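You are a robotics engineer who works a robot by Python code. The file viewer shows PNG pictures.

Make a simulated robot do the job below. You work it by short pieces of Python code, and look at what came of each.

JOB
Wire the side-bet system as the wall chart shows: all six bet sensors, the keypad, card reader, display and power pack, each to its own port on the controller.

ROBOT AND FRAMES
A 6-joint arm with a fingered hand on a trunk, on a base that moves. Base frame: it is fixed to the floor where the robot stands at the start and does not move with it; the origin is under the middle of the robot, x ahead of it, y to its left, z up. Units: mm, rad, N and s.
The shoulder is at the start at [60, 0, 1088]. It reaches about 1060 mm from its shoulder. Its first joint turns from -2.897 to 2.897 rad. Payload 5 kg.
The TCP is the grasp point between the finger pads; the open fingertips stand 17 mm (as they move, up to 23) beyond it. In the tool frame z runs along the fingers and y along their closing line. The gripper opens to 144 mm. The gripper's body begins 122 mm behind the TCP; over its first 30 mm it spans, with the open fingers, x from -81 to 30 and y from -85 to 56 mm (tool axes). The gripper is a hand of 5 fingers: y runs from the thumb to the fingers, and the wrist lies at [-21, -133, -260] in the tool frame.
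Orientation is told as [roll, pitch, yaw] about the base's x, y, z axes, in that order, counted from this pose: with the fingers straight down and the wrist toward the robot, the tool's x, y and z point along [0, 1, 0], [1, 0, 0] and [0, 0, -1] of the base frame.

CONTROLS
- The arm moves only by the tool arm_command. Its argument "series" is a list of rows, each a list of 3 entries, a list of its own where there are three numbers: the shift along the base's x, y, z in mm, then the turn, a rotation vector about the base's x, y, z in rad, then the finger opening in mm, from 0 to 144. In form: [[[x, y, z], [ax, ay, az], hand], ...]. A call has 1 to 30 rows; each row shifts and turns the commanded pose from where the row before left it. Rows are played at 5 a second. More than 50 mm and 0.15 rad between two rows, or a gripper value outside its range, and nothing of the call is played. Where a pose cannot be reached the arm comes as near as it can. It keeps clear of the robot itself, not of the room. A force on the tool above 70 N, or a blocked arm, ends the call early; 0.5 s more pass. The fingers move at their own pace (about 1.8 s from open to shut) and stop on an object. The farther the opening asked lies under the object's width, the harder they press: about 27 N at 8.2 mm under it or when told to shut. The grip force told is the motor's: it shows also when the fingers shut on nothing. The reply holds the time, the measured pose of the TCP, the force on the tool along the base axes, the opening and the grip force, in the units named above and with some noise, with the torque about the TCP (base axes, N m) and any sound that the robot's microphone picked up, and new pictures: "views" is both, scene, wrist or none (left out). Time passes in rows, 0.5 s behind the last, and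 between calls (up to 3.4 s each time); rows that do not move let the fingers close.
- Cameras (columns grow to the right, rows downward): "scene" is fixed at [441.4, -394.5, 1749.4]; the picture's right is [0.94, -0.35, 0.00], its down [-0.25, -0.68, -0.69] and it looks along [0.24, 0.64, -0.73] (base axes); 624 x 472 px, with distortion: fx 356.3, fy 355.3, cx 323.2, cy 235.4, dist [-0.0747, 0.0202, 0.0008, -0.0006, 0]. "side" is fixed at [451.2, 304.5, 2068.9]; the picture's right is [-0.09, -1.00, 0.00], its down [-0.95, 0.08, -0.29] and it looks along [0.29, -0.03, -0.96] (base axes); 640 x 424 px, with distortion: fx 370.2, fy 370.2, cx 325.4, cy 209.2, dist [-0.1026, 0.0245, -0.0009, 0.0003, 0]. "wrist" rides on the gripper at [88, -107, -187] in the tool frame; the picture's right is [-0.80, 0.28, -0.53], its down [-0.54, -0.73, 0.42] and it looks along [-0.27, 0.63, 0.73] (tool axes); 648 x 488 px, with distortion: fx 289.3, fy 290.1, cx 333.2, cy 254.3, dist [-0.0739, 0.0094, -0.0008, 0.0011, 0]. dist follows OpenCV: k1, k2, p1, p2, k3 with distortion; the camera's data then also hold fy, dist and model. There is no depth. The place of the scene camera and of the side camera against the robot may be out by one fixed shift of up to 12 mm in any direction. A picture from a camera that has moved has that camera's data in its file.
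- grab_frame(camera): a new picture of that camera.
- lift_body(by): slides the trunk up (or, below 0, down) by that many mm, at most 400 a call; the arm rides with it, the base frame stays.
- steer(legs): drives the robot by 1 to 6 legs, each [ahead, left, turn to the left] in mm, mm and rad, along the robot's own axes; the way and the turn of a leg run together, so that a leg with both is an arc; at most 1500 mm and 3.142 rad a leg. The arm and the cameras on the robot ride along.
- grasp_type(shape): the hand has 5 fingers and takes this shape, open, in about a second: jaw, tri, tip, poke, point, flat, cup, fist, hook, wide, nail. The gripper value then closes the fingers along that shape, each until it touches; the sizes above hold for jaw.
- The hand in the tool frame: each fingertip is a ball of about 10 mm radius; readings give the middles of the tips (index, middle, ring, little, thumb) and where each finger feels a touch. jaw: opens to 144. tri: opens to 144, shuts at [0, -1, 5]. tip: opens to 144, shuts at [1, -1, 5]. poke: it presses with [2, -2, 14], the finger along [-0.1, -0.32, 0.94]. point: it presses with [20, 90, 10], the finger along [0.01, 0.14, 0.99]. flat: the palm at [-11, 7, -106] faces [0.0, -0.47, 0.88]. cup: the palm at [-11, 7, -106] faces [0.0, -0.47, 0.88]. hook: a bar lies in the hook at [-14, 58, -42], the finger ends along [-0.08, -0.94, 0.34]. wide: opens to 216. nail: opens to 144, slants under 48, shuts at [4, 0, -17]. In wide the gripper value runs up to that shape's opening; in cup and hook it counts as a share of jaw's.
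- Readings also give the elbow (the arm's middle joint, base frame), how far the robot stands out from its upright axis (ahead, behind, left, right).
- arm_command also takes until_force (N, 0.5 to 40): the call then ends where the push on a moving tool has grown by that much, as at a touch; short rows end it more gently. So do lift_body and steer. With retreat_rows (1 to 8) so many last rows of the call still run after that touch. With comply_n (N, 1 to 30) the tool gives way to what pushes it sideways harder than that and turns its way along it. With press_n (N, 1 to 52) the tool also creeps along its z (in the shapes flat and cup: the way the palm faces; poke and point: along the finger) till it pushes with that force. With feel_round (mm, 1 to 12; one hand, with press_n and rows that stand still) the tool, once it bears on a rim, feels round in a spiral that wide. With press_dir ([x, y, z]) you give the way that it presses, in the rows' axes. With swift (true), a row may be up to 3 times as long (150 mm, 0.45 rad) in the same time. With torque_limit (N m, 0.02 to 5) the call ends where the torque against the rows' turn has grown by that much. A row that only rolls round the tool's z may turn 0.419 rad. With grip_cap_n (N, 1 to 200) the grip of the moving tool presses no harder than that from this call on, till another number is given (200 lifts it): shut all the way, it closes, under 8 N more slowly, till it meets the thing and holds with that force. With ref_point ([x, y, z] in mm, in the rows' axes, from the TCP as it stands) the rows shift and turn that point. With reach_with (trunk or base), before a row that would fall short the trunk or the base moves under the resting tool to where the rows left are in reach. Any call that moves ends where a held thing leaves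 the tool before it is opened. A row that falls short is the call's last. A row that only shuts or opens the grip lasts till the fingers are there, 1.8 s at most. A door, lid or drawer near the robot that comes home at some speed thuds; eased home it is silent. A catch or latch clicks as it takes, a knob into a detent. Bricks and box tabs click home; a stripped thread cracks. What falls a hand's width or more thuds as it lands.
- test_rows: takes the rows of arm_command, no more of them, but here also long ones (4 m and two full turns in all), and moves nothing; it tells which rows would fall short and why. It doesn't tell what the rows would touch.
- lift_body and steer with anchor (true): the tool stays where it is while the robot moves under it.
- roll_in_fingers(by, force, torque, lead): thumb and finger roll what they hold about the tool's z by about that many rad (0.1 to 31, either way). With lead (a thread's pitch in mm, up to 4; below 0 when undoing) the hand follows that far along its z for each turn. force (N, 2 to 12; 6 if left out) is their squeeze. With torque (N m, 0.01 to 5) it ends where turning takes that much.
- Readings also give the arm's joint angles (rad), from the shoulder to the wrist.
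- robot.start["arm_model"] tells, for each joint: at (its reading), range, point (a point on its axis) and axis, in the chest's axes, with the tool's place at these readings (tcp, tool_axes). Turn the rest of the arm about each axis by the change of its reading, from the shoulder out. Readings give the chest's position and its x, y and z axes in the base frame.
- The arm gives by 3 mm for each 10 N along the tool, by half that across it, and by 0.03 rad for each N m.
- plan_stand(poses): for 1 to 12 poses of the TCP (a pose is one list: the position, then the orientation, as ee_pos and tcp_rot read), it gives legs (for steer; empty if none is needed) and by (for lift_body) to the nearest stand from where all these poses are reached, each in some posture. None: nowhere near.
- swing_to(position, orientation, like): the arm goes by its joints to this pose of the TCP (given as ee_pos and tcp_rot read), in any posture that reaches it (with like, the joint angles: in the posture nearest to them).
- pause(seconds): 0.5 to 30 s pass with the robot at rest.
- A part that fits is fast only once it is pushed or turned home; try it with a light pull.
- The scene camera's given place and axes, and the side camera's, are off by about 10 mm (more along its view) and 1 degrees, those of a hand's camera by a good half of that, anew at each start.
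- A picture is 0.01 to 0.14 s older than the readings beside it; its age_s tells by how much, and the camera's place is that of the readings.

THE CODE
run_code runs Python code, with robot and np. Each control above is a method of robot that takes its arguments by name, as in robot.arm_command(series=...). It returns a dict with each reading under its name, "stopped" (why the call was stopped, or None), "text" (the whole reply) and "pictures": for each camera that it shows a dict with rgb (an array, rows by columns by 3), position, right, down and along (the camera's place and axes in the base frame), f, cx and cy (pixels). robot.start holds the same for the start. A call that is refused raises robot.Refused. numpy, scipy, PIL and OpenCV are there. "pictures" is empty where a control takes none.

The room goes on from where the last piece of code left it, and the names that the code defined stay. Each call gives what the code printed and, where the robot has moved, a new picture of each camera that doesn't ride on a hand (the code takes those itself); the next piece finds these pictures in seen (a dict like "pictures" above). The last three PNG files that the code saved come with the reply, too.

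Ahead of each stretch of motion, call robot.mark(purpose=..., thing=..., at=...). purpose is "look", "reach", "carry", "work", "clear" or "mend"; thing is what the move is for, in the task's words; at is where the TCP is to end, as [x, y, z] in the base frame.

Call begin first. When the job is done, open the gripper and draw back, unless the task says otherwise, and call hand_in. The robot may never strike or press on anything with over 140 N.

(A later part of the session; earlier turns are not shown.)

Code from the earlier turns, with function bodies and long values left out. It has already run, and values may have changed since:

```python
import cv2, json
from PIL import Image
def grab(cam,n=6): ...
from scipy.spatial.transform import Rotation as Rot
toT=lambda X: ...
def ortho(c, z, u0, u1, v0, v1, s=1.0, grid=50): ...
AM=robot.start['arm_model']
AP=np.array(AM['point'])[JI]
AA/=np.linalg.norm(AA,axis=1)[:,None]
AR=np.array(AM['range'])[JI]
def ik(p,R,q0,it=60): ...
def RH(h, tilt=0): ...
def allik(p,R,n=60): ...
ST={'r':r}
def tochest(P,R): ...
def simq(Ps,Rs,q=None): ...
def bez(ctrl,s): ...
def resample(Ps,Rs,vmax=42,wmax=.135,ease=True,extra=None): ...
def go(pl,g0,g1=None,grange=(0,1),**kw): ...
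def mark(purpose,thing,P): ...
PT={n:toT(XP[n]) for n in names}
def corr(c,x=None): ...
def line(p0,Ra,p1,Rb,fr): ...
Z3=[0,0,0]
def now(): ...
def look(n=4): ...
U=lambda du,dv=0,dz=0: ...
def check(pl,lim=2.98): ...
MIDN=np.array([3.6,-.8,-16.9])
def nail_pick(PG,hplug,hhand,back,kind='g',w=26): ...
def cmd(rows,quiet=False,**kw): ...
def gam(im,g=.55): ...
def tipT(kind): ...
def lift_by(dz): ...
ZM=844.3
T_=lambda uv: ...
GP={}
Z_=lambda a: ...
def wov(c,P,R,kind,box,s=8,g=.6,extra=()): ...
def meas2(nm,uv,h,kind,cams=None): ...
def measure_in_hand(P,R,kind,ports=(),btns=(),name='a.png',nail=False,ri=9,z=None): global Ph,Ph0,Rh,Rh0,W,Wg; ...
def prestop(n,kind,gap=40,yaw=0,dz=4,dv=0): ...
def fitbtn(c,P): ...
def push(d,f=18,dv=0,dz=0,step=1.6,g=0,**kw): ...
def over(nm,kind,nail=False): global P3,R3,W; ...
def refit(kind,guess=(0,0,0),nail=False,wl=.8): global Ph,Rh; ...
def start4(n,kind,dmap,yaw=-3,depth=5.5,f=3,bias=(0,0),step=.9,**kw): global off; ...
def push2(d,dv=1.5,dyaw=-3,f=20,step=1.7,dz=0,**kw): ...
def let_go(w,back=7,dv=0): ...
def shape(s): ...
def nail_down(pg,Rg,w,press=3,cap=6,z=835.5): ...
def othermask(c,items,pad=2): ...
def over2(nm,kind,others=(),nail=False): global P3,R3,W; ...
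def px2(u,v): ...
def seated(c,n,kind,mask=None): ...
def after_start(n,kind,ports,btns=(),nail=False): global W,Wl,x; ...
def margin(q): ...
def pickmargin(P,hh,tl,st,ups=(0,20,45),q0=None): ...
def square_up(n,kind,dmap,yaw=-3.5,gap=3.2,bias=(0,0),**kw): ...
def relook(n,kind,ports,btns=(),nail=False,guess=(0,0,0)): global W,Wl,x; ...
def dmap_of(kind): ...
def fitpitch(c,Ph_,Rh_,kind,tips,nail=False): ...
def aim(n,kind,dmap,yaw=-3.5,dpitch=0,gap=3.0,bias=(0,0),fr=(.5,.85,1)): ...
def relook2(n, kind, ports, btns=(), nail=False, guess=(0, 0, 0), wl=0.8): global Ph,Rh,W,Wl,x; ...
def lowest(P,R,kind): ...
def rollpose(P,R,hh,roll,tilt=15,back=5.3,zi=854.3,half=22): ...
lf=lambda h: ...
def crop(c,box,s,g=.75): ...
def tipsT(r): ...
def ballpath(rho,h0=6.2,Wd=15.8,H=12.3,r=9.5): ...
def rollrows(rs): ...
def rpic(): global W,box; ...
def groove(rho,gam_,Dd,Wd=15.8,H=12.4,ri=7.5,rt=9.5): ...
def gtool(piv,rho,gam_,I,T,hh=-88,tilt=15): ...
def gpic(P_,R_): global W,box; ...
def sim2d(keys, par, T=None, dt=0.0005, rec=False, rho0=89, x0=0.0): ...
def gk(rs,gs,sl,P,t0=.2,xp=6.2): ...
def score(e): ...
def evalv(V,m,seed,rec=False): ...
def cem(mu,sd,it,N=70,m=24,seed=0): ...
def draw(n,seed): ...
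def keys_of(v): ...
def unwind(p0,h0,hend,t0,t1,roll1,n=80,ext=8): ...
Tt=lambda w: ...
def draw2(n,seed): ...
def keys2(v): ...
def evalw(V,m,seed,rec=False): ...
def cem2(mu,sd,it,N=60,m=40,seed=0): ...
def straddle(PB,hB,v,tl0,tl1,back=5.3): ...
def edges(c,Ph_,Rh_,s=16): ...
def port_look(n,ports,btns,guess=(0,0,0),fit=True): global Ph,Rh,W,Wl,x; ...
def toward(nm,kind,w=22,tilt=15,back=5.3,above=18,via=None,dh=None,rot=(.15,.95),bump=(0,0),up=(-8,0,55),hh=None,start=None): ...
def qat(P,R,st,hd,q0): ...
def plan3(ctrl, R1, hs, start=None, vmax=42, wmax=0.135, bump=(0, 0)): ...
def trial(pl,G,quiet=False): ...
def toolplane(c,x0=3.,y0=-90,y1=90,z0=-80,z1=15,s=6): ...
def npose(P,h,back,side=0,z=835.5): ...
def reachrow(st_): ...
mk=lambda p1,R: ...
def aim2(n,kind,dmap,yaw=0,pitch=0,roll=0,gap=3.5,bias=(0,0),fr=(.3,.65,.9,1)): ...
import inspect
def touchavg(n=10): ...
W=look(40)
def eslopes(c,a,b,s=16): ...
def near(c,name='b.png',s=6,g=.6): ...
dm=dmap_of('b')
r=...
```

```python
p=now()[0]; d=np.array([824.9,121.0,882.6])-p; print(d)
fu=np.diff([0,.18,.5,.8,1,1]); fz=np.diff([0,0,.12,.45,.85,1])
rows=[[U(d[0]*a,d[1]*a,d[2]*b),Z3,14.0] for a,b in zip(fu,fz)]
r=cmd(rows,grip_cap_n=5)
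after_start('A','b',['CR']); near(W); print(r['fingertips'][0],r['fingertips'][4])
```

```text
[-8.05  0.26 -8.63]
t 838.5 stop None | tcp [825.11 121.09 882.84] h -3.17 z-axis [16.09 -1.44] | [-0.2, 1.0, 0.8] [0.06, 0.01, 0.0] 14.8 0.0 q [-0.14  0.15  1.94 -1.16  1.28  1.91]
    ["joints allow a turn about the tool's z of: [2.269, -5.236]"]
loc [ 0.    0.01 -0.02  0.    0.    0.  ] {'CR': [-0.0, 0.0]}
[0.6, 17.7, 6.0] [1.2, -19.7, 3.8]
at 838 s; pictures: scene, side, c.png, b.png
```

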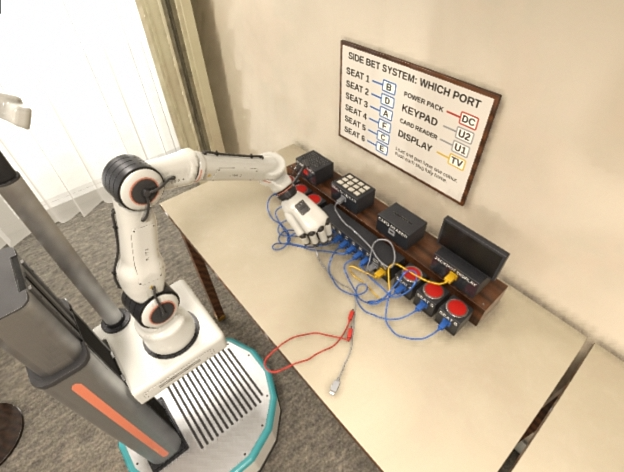

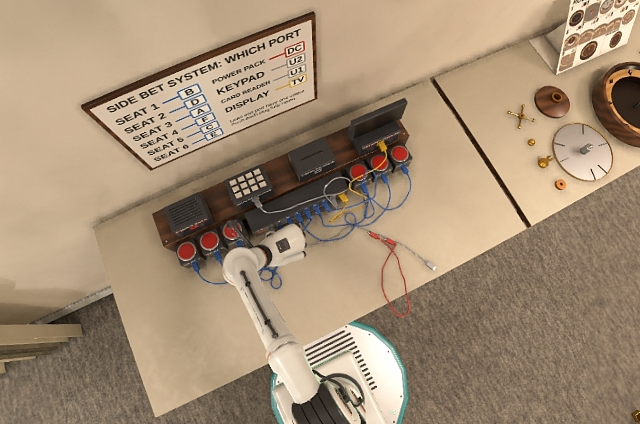

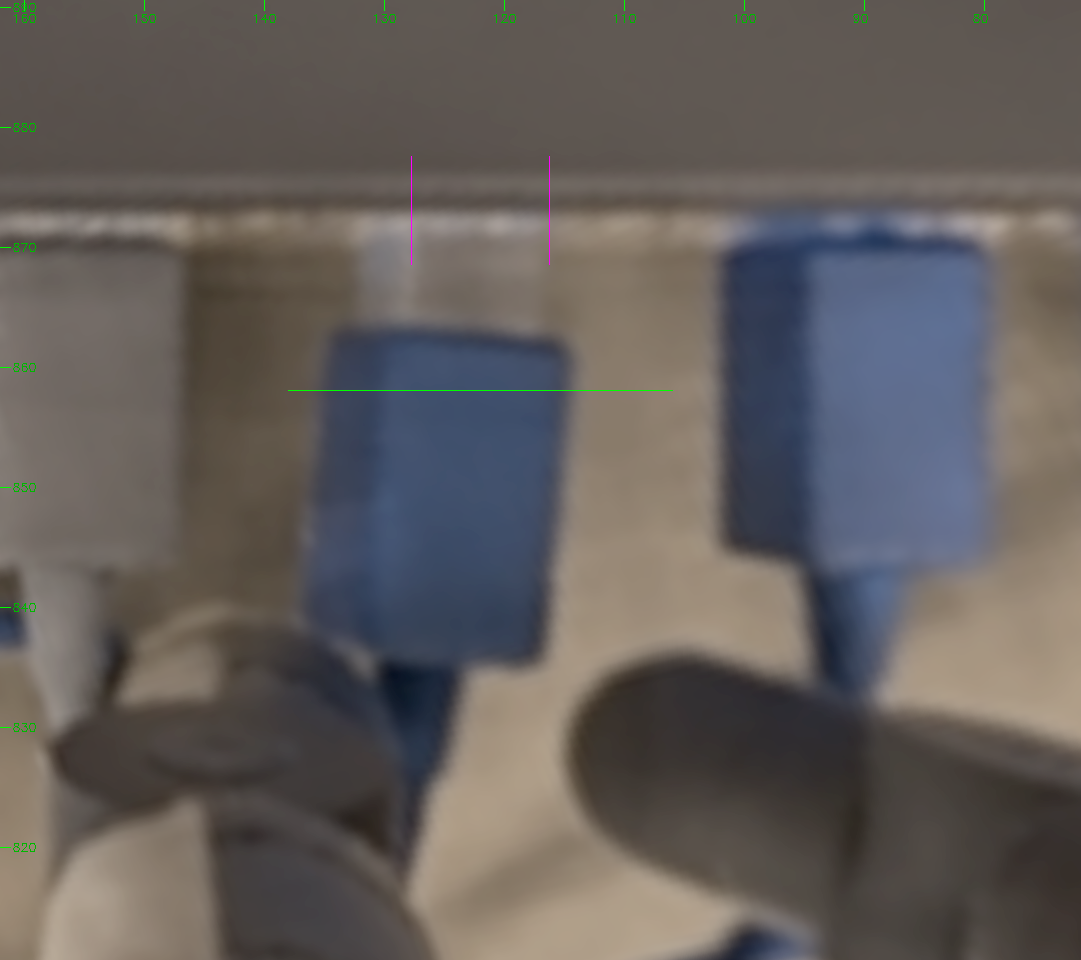

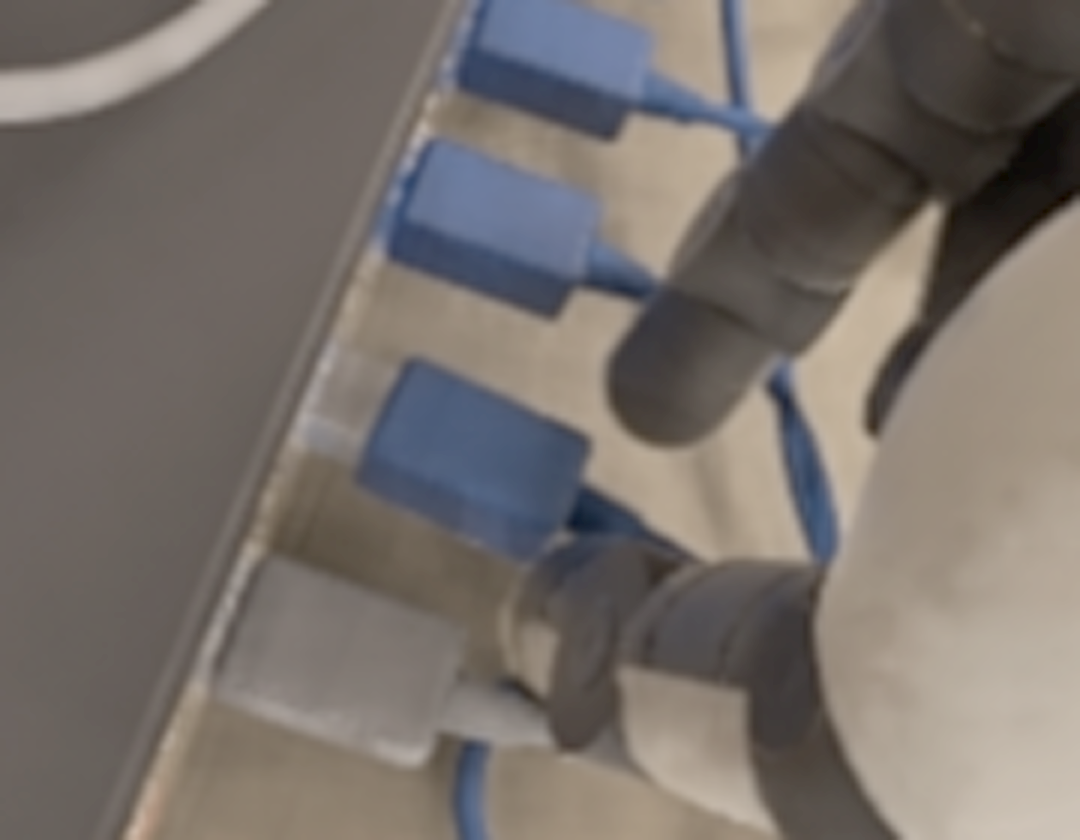

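```python
r=cmd([[Z3,Z3,0],[U(.6,0,.2),Z3,0]],grip_cap_n=12)
print(r['fingertips'][0],r['fingertips'][4])
after_start('A','b',['CR']); import shutil; shutil.copy('c.png','a.png')
ok_=r['gripper_width']<9 and r['grip_force']>3
if ok_:
    mark('work','Seat 3 plug home in port A',now()[0]+[9,0,0])
    r=push(13,f=15,dv=0,dz=.3,step=1.45,grip_cap_n=20)
    after_start('A','b',['CR'])
```

```text
t 840.0 stop None | tcp [825.92 121.12 883.33] h -3.18 z-axis [16.09 -1.44] | [-2.5, -1.8, -0.5] [-0.03, 0.02, 0.03] 0.1 7.8 q [-0.14  0.15  1.93 -1.16  1.28  1.9 ]
    ['touch: [[2.8, 2.7, 7.5], -, -, -, [1.4, -4.5, 8.2]]', "joints allow a turn about the tool's z of: [2.269, -1.396]"]
[2.0, 8.8, 6.7] [-0.2, -13.1, 5.1]
loc [-0.19  0.04 -0.21  0.04  0.01 -0.03] {'CR': [0.0, 0.0]}
t 842.3 stop None | tcp [838.53 121.09 883.55] h -3.20 z-axis [16.08 -1.44] | [-10.7, -4.4, 1.3] [-0.02, 0.07, -0.09] 0.1 5.8 q [-0.14  0.18  1.9  -1.16  1.3   1.89]
    ['touch: [[4.4, 3.8, 8.8], -, -, -, [0.2, -3.9, 9.2]]', "joints allow a turn about the tool's z of: [2.269, -5.236]", 'heard: snap']
   force [-11.6  -0.3   1.3] [2.0, 8.8, 6.7] [-1.8, -11.1, 5.4] SNAP
loc [-1.04 -0.13 -0.2   0.05 -0.04 -0.16] {'CR': [0.5, 0.2]}
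at 842 s; pictures: scene, side, a.png, c.png
```

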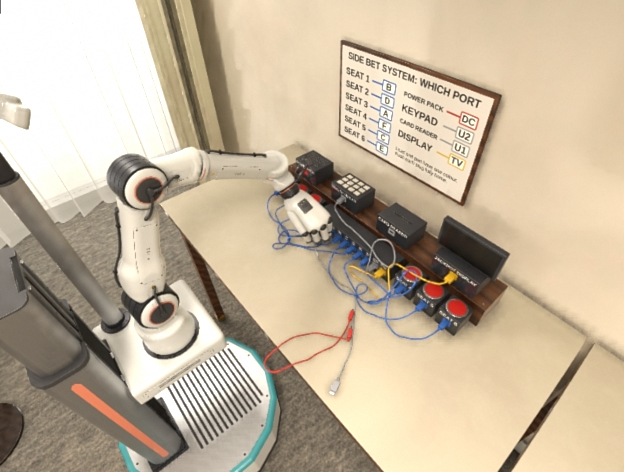

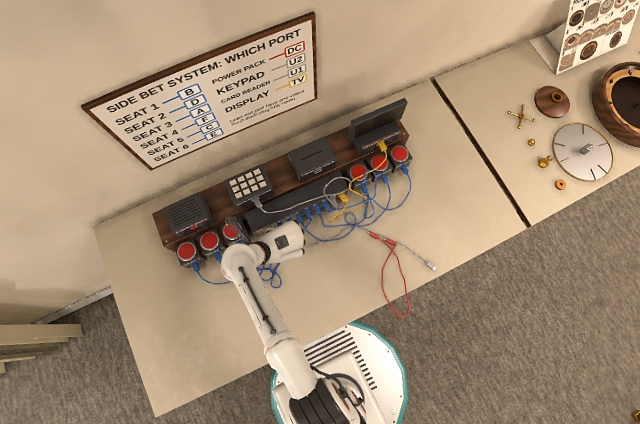

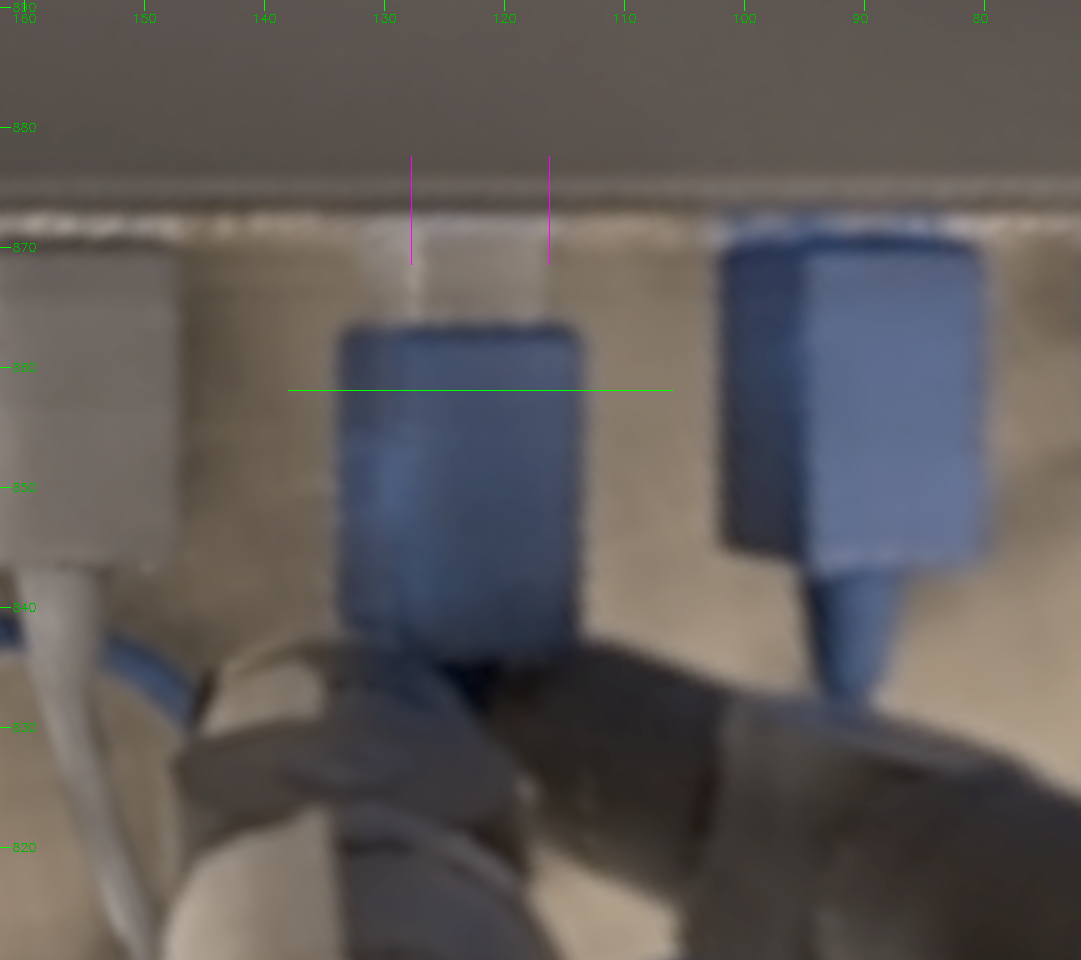

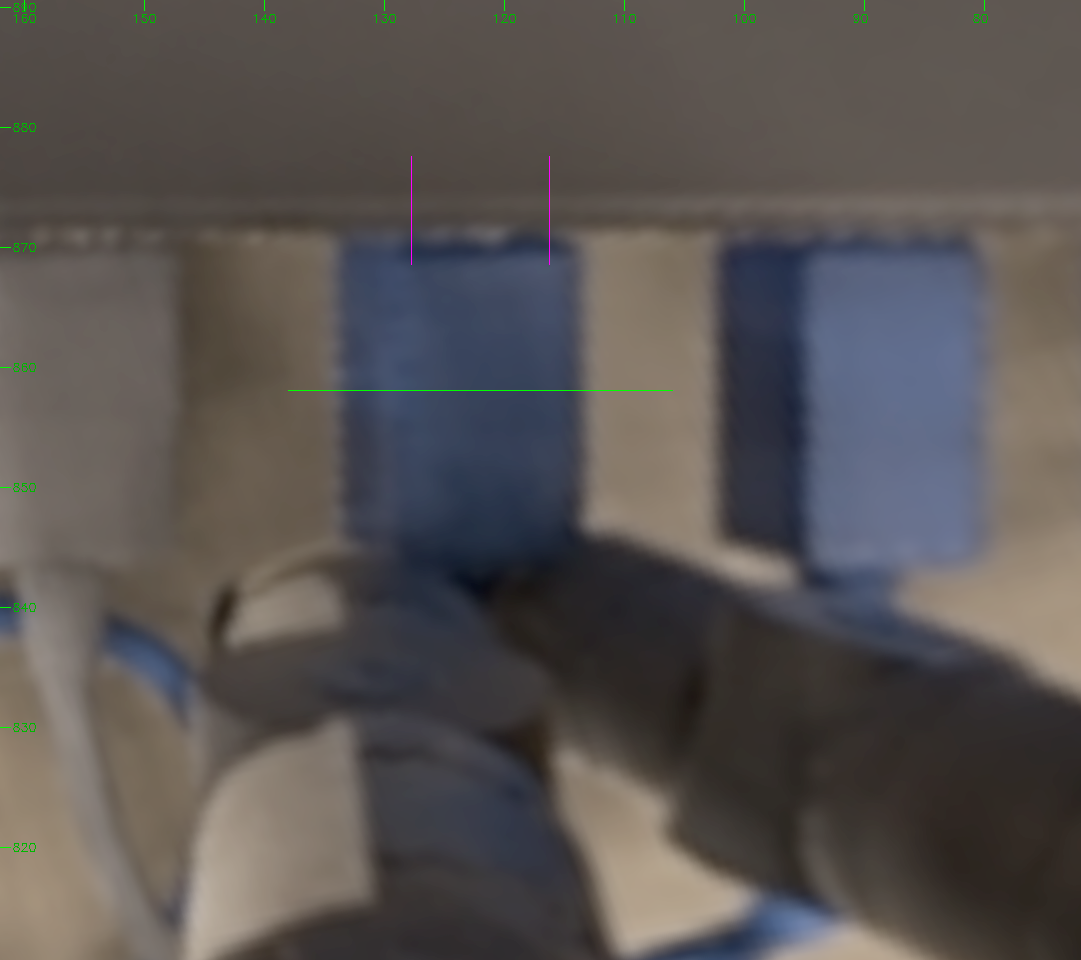

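```python
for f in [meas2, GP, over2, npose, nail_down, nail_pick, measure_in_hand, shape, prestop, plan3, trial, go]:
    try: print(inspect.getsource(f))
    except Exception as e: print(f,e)
S=corr(grab('scene',24)); D=corr(grab('side',24))
Image.fromarray(np.hstack([gam(ortho(S,848,440,900,-400,120,1.6),.9),gam(ortho(D,848,440,900,-400,120,1.6),.9)])).save('a.png')
```

```text
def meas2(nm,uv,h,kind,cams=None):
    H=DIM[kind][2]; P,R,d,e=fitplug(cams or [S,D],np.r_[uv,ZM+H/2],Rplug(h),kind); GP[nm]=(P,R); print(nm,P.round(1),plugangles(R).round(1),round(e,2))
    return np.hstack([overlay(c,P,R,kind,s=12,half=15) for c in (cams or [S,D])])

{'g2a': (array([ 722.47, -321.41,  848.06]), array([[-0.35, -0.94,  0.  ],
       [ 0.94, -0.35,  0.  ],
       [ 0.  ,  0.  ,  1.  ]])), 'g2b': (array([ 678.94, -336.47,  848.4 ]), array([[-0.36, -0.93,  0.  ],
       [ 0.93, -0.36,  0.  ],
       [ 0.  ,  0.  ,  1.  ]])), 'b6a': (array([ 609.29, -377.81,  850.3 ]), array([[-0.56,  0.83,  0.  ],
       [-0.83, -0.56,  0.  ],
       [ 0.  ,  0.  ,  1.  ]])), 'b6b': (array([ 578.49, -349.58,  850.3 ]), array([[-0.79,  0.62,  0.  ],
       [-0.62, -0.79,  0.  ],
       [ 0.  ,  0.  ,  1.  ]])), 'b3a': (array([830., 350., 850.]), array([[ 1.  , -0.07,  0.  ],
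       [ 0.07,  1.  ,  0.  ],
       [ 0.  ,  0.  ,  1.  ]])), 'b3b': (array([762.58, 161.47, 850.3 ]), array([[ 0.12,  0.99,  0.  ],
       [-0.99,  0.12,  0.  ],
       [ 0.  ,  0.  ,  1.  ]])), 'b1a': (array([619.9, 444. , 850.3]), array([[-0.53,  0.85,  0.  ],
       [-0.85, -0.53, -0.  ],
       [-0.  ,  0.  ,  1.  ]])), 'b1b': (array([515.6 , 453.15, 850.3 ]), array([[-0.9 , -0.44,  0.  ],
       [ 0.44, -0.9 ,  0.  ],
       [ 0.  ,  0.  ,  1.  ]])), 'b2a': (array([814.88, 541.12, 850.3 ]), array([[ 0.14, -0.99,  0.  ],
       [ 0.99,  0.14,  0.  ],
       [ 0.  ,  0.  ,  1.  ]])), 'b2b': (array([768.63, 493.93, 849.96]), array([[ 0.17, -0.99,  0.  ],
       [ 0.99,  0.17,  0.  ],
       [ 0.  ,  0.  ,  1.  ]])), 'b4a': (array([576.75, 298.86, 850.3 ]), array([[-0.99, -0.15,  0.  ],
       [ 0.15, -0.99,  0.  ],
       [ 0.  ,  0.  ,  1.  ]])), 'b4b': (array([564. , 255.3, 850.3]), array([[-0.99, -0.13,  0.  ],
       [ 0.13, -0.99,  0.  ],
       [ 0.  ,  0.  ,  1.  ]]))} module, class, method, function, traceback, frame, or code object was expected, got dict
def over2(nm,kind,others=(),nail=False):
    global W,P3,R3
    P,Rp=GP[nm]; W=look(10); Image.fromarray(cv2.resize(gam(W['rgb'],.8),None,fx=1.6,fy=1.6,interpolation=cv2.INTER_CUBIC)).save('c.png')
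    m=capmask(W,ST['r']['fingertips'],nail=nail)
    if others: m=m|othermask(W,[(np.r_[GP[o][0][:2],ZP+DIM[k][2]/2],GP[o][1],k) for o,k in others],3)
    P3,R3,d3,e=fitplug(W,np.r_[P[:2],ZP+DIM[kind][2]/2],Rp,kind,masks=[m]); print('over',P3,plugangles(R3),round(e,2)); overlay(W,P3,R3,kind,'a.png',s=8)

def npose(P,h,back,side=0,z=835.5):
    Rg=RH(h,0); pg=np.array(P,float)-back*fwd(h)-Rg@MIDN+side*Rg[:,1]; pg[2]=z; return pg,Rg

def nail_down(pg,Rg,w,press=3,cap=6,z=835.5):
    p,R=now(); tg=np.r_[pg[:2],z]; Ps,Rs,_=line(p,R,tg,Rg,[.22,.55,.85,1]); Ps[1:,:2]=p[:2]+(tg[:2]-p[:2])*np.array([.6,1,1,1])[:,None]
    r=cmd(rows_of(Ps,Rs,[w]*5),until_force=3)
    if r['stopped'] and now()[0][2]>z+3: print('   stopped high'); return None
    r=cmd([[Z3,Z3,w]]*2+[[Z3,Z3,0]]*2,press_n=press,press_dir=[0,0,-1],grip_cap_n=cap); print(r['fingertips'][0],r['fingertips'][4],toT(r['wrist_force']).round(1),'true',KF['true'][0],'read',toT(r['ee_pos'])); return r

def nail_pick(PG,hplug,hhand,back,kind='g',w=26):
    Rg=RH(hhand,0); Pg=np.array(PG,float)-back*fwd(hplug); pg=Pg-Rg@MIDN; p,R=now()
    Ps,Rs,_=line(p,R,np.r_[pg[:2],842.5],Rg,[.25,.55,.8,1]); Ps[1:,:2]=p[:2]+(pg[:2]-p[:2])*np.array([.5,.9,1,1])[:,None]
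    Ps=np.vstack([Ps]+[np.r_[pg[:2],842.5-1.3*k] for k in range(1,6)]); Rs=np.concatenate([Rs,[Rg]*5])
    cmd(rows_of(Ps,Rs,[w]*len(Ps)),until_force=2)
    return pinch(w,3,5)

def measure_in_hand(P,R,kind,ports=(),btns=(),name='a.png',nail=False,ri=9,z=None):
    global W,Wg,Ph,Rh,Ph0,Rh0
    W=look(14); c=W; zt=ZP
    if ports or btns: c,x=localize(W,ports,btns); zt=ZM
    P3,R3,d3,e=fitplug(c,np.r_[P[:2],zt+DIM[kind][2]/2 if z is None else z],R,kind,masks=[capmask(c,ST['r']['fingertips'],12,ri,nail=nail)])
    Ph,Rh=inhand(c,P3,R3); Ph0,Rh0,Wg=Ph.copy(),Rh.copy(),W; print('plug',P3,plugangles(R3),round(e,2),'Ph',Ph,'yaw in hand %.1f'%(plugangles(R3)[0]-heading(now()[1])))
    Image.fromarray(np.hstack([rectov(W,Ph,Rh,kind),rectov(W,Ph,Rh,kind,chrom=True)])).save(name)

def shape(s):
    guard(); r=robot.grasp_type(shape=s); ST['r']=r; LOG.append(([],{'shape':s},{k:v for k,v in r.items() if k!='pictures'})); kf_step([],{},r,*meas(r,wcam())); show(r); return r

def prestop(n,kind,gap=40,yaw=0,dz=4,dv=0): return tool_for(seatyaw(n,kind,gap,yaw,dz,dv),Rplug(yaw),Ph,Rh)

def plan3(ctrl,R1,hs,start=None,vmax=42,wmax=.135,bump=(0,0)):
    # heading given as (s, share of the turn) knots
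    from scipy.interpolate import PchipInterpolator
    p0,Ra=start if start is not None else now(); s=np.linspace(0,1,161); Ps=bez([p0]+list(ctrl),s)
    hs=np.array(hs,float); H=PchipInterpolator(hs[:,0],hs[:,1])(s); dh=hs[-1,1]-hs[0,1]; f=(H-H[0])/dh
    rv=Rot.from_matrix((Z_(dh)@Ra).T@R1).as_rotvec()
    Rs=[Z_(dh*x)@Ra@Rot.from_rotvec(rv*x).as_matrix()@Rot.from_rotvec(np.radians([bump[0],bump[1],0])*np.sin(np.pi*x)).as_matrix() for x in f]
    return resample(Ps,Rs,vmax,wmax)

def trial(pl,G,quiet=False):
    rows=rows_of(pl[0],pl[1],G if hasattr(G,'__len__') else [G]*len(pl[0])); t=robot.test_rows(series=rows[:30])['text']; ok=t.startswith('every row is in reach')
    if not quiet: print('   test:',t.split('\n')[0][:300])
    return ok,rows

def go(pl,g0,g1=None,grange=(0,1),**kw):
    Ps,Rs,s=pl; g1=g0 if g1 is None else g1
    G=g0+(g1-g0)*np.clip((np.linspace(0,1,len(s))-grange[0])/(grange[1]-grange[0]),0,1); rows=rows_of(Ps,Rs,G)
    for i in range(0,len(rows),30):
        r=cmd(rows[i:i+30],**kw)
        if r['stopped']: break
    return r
at 842 s; pictures: a.png
```

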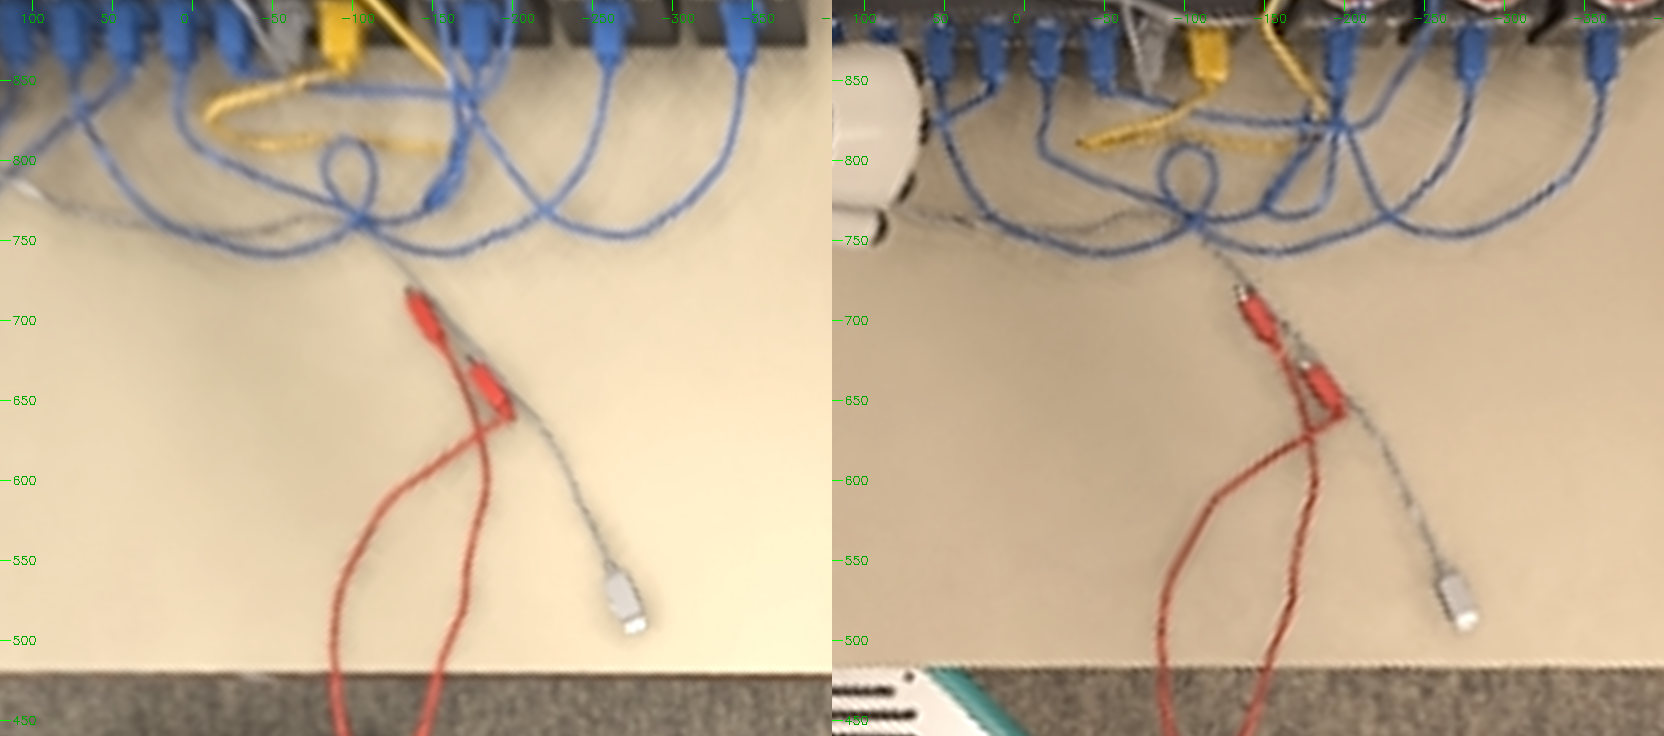

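```python
im=meas2('g2b',(527,-269),-157,'g'); Image.fromarray(im).save('a.png')
print(MIDN, ZM, ST['r']['joints'] if 'joints' in ST['r'] else [k for k in ST['r']])
```

```text
g2b [ 526.3 -269.6  848.4] [-156.5   -0.     0. ] 1.32
[  3.6  -0.8 -16.9] 844.3 ['stopped', 'text', 'time', 'ee_pos', 'tcp_rot', 'wrist_force', 'torque', 'gripper_width', 'grip_force', 'shape', 'fingertips', 'touch', 'joint angles', 'elbow', "joints allow a turn about the tool's z of", 'trunk travel left (down, up)', 'robot x, y, heading', 'stands out', 'chest position', 'chest axes', 'heard', 'pictures']
at 842 s; pictures: a.png
```

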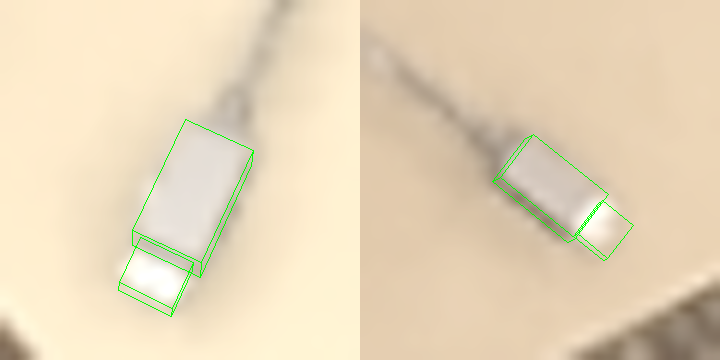

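```python
Pg_,Rp_=GP['g2b']; hg=-156.5
pg,Rg=npose(Pg_,hg,5,0); print(pg)
p,R=now(); st=(p+[-6,0,0],R)
pl=plan3([st[0]+[-45,0,60],[700,40,985],[560,-240,1000],np.r_[pg[:2],915]],Rg,[(0,-3),(.15,-6),(.55,-70),(.9,-150),(1,hg)],start=st); check(pl)
Qs,E=simq(pl[0],pl[1]); print(Qs[::3].round(2))
ok,rows=trial((np.vstack([p,pl[0]]),np.concatenate([[R],pl[1]])),20)
q=Qs[-1]
for z in (870,834): q,e=ik(*tochest(np.r_[pg[:2],z],Rg),q,30); print(z,q.round(2),e)
print(AR)
```

```text
[ 533.85 -265.48  835.5 ]
rows 23 maxerr 946.8 max dq 4.35 qmax [ 0.83  2.06  1.94 -1.16  2.86  1.89] qmin [-0.14  0.04  0.03 -2.86  1.3  -3.  ] end [ 0.33  2.06  0.03 -2.46  2.41 -3.  ]
[[-0.14  0.18  1.9  -1.16  1.3   1.89]
 [-0.1   0.04  1.93 -1.18  1.5   1.81]
 [ 0.01  0.08  1.82 -1.22  1.84  1.81]
 [ 0.18  0.16  1.69 -1.26  2.1   1.8 ]
 [ 0.39  0.25  1.55 -1.3   2.34  1.77]
 [ 0.59  0.38  1.38 -1.37  2.6   1.73]
 [ 0.78  0.5   1.21 -1.48  2.86  1.66]
 [ 0.42  2.06  0.03 -2.2   2.14 -3.  ]]
   test: would fall short: row 20 (row 20: joint 5 at its end (1 is at the shoulder); short by 10.0 mm and 0.07 rad; another posture of the arm reaches the last pose; with reach_with the robot looks for a place from which the rows are in reach)
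870 [ 0.3   2.06  0.03 -2.4   2.4  -3.  ] 696.523146132905
834 [ 0.29  2.06  0.03 -2.39  2.38 -3.  ] 691.1087392387902
[[-2.86  2.86]
 [-1.47  2.06]
 [ 0.03  2.57]
 [-2.86  2.86]
 [-2.86  2.86]
 [-3.    3.  ]]
at 842 s; pictures: scene, side
```

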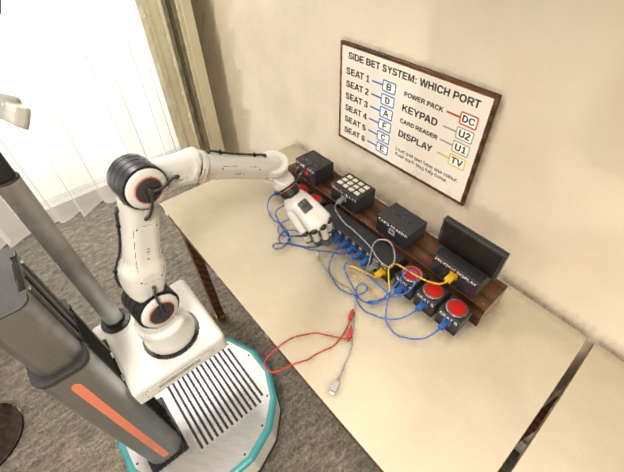

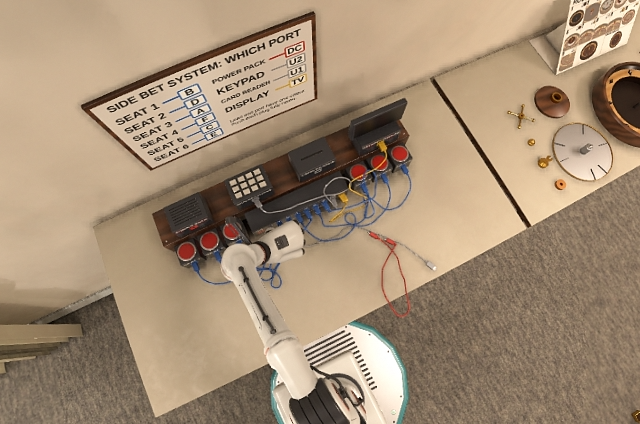

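```python
print(ST['r']['trunk travel left (down, up)'],ST['r']['robot x, y, heading'],ST['r']['chest position'],ST['r']['stands out'])
print('pick',[q.round(2).tolist() for q in allik(*tochest(pg,Rg),200)])
pc,Rc=npose(PT['CR']+[-13.1-2,0,0],0,5,0,z=PT['CR'][2]-13)
print('CR',[q.round(2).tolist() for q in allik(*tochest(pc,Rc),200)])
```

```text
[-358.0, 232.0] [129.0, 259.1, 0.368] [130.7, 263.3, 948.2] [671.0, 319.0, 319.0, 319.0]
pick [[1.05, 0.73, 1.16, -2.14, -2.43, 1.04], [1.05, 0.73, 1.16, -0.86, 2.43, 2.32]]
CR [[0.2, 0.59, 1.09, -1.13, 1.62, 1.0]]
at 842 s; pictures: none, as the robot has not moved
```

```python
def plan4(ctrl,R1,hs,tl,start=None,vmax=42,wmax=.135):
    # like plan3, with extra tool-frame tilt knots tl=[(s,roll,pitch)...]
    from scipy.interpolate import PchipInterpolator as PI
    p0,Ra=start if start is not None else now(); s=np.linspace(0,1,161); Ps=bez([p0]+list(ctrl),s)
    hs=np.array(hs,float); H=PI(hs[:,0],hs[:,1])(s); dh=hs[-1,1]-hs[0,1]; f=(H-H[0])/dh
    tl=np.array(tl,float); T=PI(tl[:,0],tl[:,1:])(s); rv=Rot.from_matrix((Z_(dh)@Ra).T@R1).as_rotvec()
    Rs=[Z_(dh*x)@Ra@Rot.from_rotvec(rv*x).as_matrix()@Rot.from_rotvec(np.radians([t[0],t[1],0])).as_matrix() for x,t in zip(f,T)]
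    return resample(Ps,Rs,vmax,wmax)
ctrl=[st[0]+[-45,0,60],[700,40,985],[560,-240,1000],np.r_[pg[:2],915]]
for rl in (-30,-20,20,30):
    pl=plan4(ctrl,Rg,[(0,-3),(.15,-6),(.55,-85),(.9,-152),(1,hg)],[(0,0,0),(.3,0,0),(.7,rl,0),(1,0,0)],start=st); print(rl,end=' '); check(pl)
print(AA.round(2),AP.round(0),AM.keys()); print(AM['tcp'],np.round(AM['tool_axes'],2))
```

```text
-30 rows 26 maxerr 892.8 max dq 3.95 qmax [ 0.29  2.06  1.94 -1.16  2.86  1.89] qmin [-0.17  0.05  0.03 -2.86  1.3  -3.  ] end [ 0.13  2.06  0.03 -2.38  2.33 -3.  ]
-20 rows 25 maxerr 923.1 max dq 3.99 qmax [ 1.    1.35  1.94 -1.16  2.86  1.89] qmin [-0.14  0.05  0.17 -2.86  1.3  -3.  ] end [ 0.99  0.66  1.05 -1.18  2.86 -3.  ]
20 rows 24 maxerr 4.4 max dq 0.22 qmax [ 1.05  0.69  1.94 -0.79  2.86  2.39] qmin [-0.14  0.05  1.03 -1.23  1.3   1.82] end [ 1.05  0.69  1.03 -1.23  2.86  1.96]
30 rows 25 maxerr 4.4 max dq 0.24 qmax [ 1.05  0.69  1.94 -0.64  2.86  2.54] qmin [-0.14 -0.01  1.03 -1.23  1.3   1.82] end [ 1.05  0.69  1.03 -1.23  2.86  1.96]
[[ 0.    0.   -1.  ]
 [ 0.59  0.81  0.  ]
 [ 0.59  0.81  0.  ]
 [ 0.79 -0.57 -0.24]
 [ 0.93  0.37  0.07]
 [ 0.6  -0.   -0.8 ]] [[  60.    0. -171.]
 [  60.    0.    0.]
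 [  21.   28.  353.]
 [ 132.  -52.  360.]
 [ 351. -212.  293.]
 [ 393. -212.  237.]] dict_keys(['at', 'range', 'point', 'axis', 'slides', 'tcp', 'tool_axes'])
[484.4, -190.4, 32.6] [[ 0.  1. -0.]
 [ 1. -0.  0.]
 [ 0. -0. -1.]]
at 842 s; pictures: none, as the robot has not moved
```

```python
cp=toT(ST['r']['chest position']); print(cp)
def sweep(P0,h0,P1,h1,dz,t0=0,t1=0,q0=None,n=12):
    q=np.array([0,.3,1.6,-1.,1.2,1.6]) if q0 is None else q0; out=[]; em=0
    for f in np.linspace(0,1,n):
        q,e=qat(np.array(P0)+(np.array(P1)-P0)*f,RH(h0+(h1-h0)*f,t0+(t1-t0)*f),cp+[0,0,dz],0,q); out.append(q); em=max(em,e)
    return np.array(out),em
for dz in (0,60,100,140,180):
    Q,e=sweep(np.array([800,110,960.]),0,np.r_[pg[:2],915],hg,dz); Q2,e2=sweep(np.r_[pg[:2],915],hg,np.r_[pg[:2],834],hg,dz,q0=Q[-1],n=4)
    Q3,e3=sweep(np.r_[pg[:2],915],hg,pc,0,dz,q0=Q[-1])
    Q4,e4=sweep(pc,0,np.array([700,-145,835.]),30,dz,q0=Q3[-1]); Q5,e5=sweep(np.array([700,-145,835.]),30,np.array([850,188,865.]),0,dz,q0=Q4[-1]); Q6,e6=sweep(np.array([850,188,865.]),0,np.array([930,368,950.]),0,dz,q0=Q5[-1])
    print(dz,'q5max %.2f'%Q[:,4].max(),Q[-1].round(2),Q2[-1].round(2),'CR',Q3[-1].round(2),'red',Q4[-1].round(2),'DC',Q5[-1].round(2),'PP',Q6[-1].round(2),np.round([e,e2,e3,e4,e5,e6],1))
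```

```text
[216.43 198.91 948.2 ]
0 q5max 2.86 [ 1.05  0.69  1.03 -1.24  2.86  1.95] [ 1.05  0.73  1.17 -0.86  2.42  2.32] CR [ 0.2   0.59  1.09 -1.13  1.62  1.  ] red [ 0.61  0.05  2.13 -0.77  0.5   0.82] DC [-0.22  0.41  1.59 -1.13  1.63  1.51] PP [-0.45  0.86  0.66 -1.51  2.4   1.  ] [ 4.9  4.9 28.8  0.   0.   0. ]
60 q5max 2.51 [ 1.05  0.71  1.14 -0.92  2.51  2.26] [ 1.05  0.78  1.22 -0.73  2.23  2.45] CR [ 0.2   0.61  1.21 -1.1   1.48  1.14] red [ 0.61  0.15  2.19 -1.01  0.38  1.15] DC [-0.22  0.47  1.65 -1.1   1.5   1.64] PP [-0.45  0.84  0.84 -1.34  2.17  1.24] [0. 0. 0. 0. 0. 0.]
100 q5max 2.36 [ 1.05  0.74  1.19 -0.81  2.36  2.37] [ 1.05  0.83  1.24 -0.66  2.12  2.51] CR [ 0.2   0.64  1.27 -1.09  1.4   1.23] red [ 0.61  0.23  2.21 -1.28  0.32  1.46] DC [-0.22  0.53  1.67 -1.09  1.42  1.72] PP [-0.45  0.85  0.92 -1.27  2.05  1.36] [0. 0. 0. 0. 0. 0.]
140 q5max 2.23 [ 1.05  0.78  1.22 -0.73  2.23  2.45] [ 1.05  0.89  1.25 -0.61  2.02  2.56] CR [ 0.2   0.67  1.31 -1.09  1.33  1.31] red [ 0.61  0.33  2.21 -1.64  0.29  1.84] DC [-0.22  0.59  1.69 -1.08  1.34  1.8 ] PP [-0.45  0.87  0.98 -1.21  1.95  1.45] [0. 0. 0. 0. 0. 0.]
180 q5max 2.12 [ 1.05  0.83  1.24 -0.66  2.12  2.51] [ 1.05  0.95  1.25 -0.56  1.94  2.6 ] CR [ 0.2   0.72  1.34 -1.09  1.26  1.39] red [ 0.61  0.42  2.21 -1.99  0.31  2.2 ] DC [-0.22  0.65  1.69 -1.08  1.28  1.88] PP [-0.45  0.91  1.02 -1.17  1.86  1.54] [0. 0. 0. 0. 0. 0.]
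at 842 s; pictures: none, as the robot has not moved
```

```python
p,R=now(); mark('clear','seated plug in port A',p+[-22,0,84])
r=cmd([[U(-3.2,0,0),Z3,0],[U(-1.8,0,0),Z3,14],[U(-1.5,0,1),Z3,14],[U(-6,0,5),Z3,14],[U(-9,0,8),Z3,14]],grip_cap_n=200)
W=look(10); near(W)
if r['gripper_width']>9 and not r['stopped']:
    r=lift_by(70)
    p,R=now()
    pl=plan3([p+[-50,-30,15],[690,0,985],[555,-245,990],np.r_[pg[:2],915]],Rg,[(0,-3),(.15,-10),(.55,-80),(.9,-150),(1,hg)]); check(pl); ok,rows=trial(pl,14)
    print(pl[0].round(0)[::2])
```

```text
t 843.8 stop None | tcp [817.11 121.31 897.54] h -3.20 z-axis [16.11 -1.43] | [0.5, -0.2, -0.2] [0.03, -0.01, 0.02] 14.8 0.1 q [-0.14  0.11  1.94 -1.16  1.31  1.88]
    ["joints allow a turn about the tool's z of: [2.269, -1.222]"]
t 845.2 stop None | tcp [817.19 121.5  967.83] h -3.20 z-axis [16.1  -1.42] | [-0.3, 0.1, -0.4] [0.0, 0.02, 0.0] 14.8 0.1 q [-0.14  0.11  1.94 -1.16  1.31  1.88]
rows 22 maxerr 0.0 max dq 0.10 qmax [ 1.05  0.72  1.98 -0.88  2.53  2.3 ] qmin [-0.14  0.06  1.16 -1.17  1.31  1.88] end [ 1.05  0.72  1.16 -0.88  2.46  2.3 ]
   test: every row is in reach
[[ 817.  121.  968.]
 [ 780.   91.  976.]
 [ 747.   53.  979.]
 [ 721.   20.  981.]
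 [ 696.  -14.  981.]
 [ 670.  -52.  980.]
 [ 643.  -95.  977.]
 [ 619. -132.  974.]
 [ 597. -167.  968.]
 [ 576. -202.  960.]
 [ 551. -241.  943.]
 [ 534. -265.  915.]]
at 845 s; pictures: scene, side, b.png
```

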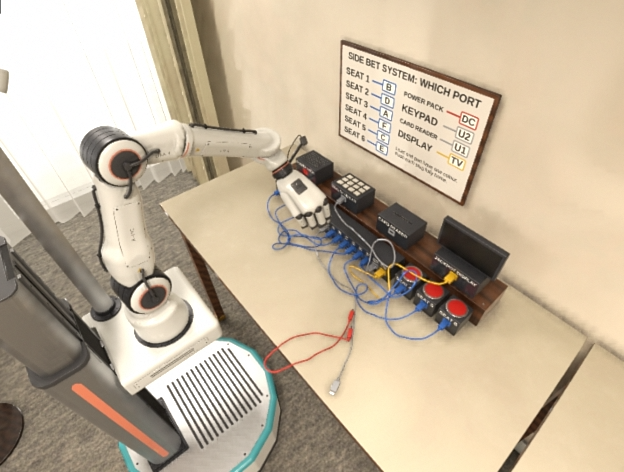

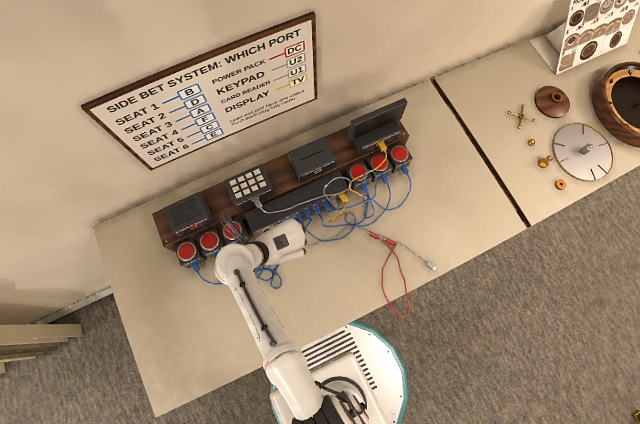

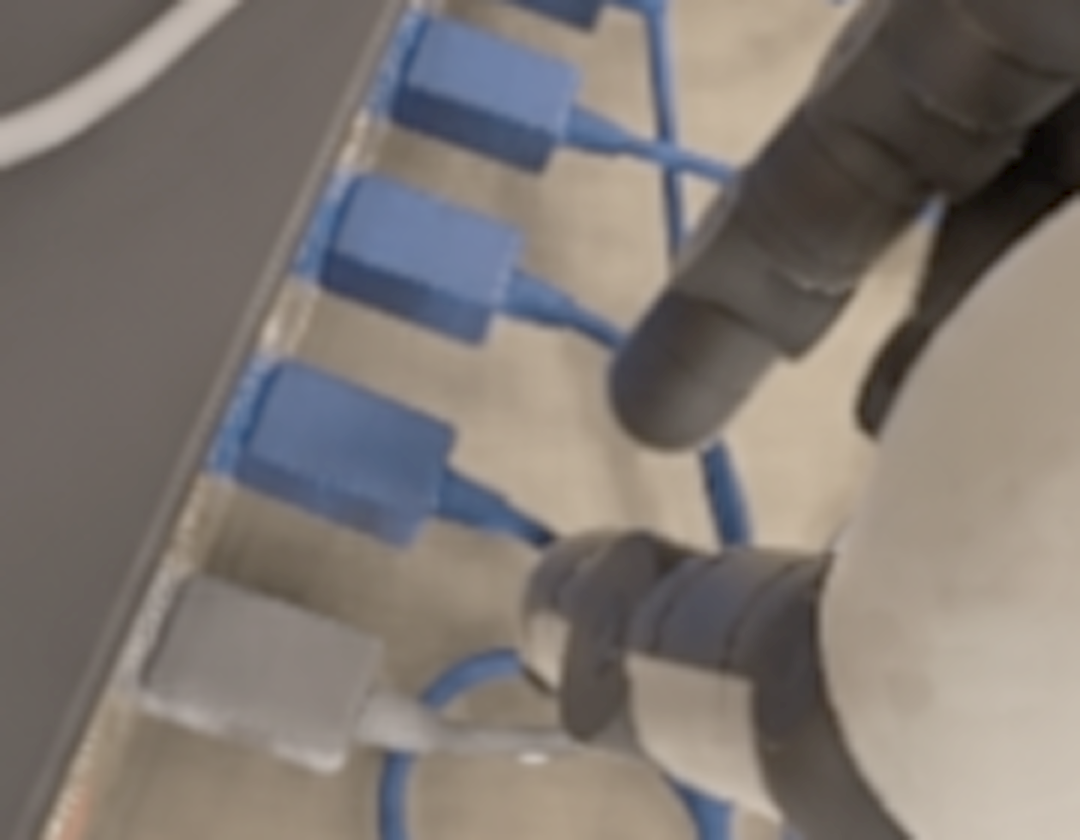

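```python
W_dc=look(24); Image.fromarray(cv2.resize(gam(W_dc['rgb'],.8),None,fx=2,fy=2,interpolation=cv2.INTER_CUBIC)).save('b.png')
mark('reach','card reader lead, loose grey plug',pg)
r=cmd(rows)
if not r['stopped']:
    shape('nail')
    p,R=now(); Ps,Rs,_=line(p,R,pg+[0,0,18],Rg,[.06,.18,.33,.49,.64,.78,.89,.96,1])
    G=np.r_[144,np.linspace(128,23,8),23]
    ok,rows=trial((Ps,Rs),list(G))
    if ok:
        r=cmd(rows,until_force=5)
        over2('g2b','g',nail=True); print(r['fingertips'])
```

```text
t 850.5 stop None | tcp [ 534.29 -265.41  914.59] h -156.51 z-axis [-0.03  0.  ] | [1.0, 0.0, 0.8] [-0.03, 0.0, 0.01] 14.8 0.0 q [ 1.04  0.71  1.16 -0.88  2.46  2.3 ]
    ["joints allow a turn about the tool's z of: [0.698, -2.967]"]
t 851.4 stop None | tcp [ 534.49 -265.36  914.39] h -156.52 z-axis [-0.05  0.02] | [-0.3, 0.1, 0.2] [0.0, -0.01, -0.01] 138.1 0.2 q [ 1.04  0.71  1.16 -0.88  2.46  2.3 ]
   test: every row is in reach
t 854.5 stop None | tcp [ 533.85 -265.45  853.37] h -156.50 z-axis [-0.02  0.01] | [0.2, 0.1, 0.0] [-0.02, 0.01, 0.01] 27.9 0.1 q [ 1.04  0.77  1.23 -0.74  2.25  2.44]
    ["joints allow a turn about the tool's z of: [0.524, -2.967]"]
over [ 527.93 -269.68  848.06] [-154.78   -0.      0.  ] 0.92
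[[2.7, 23.0, -15.4], [-12.1, -4.3, -67.0], [-35.1, -10.3, -78.8], [-52.6, -11.3, -86.6], [3.1, -26.7, -16.7]]
at 855 s; pictures: scene, side, b.png, c.png, a.png
```

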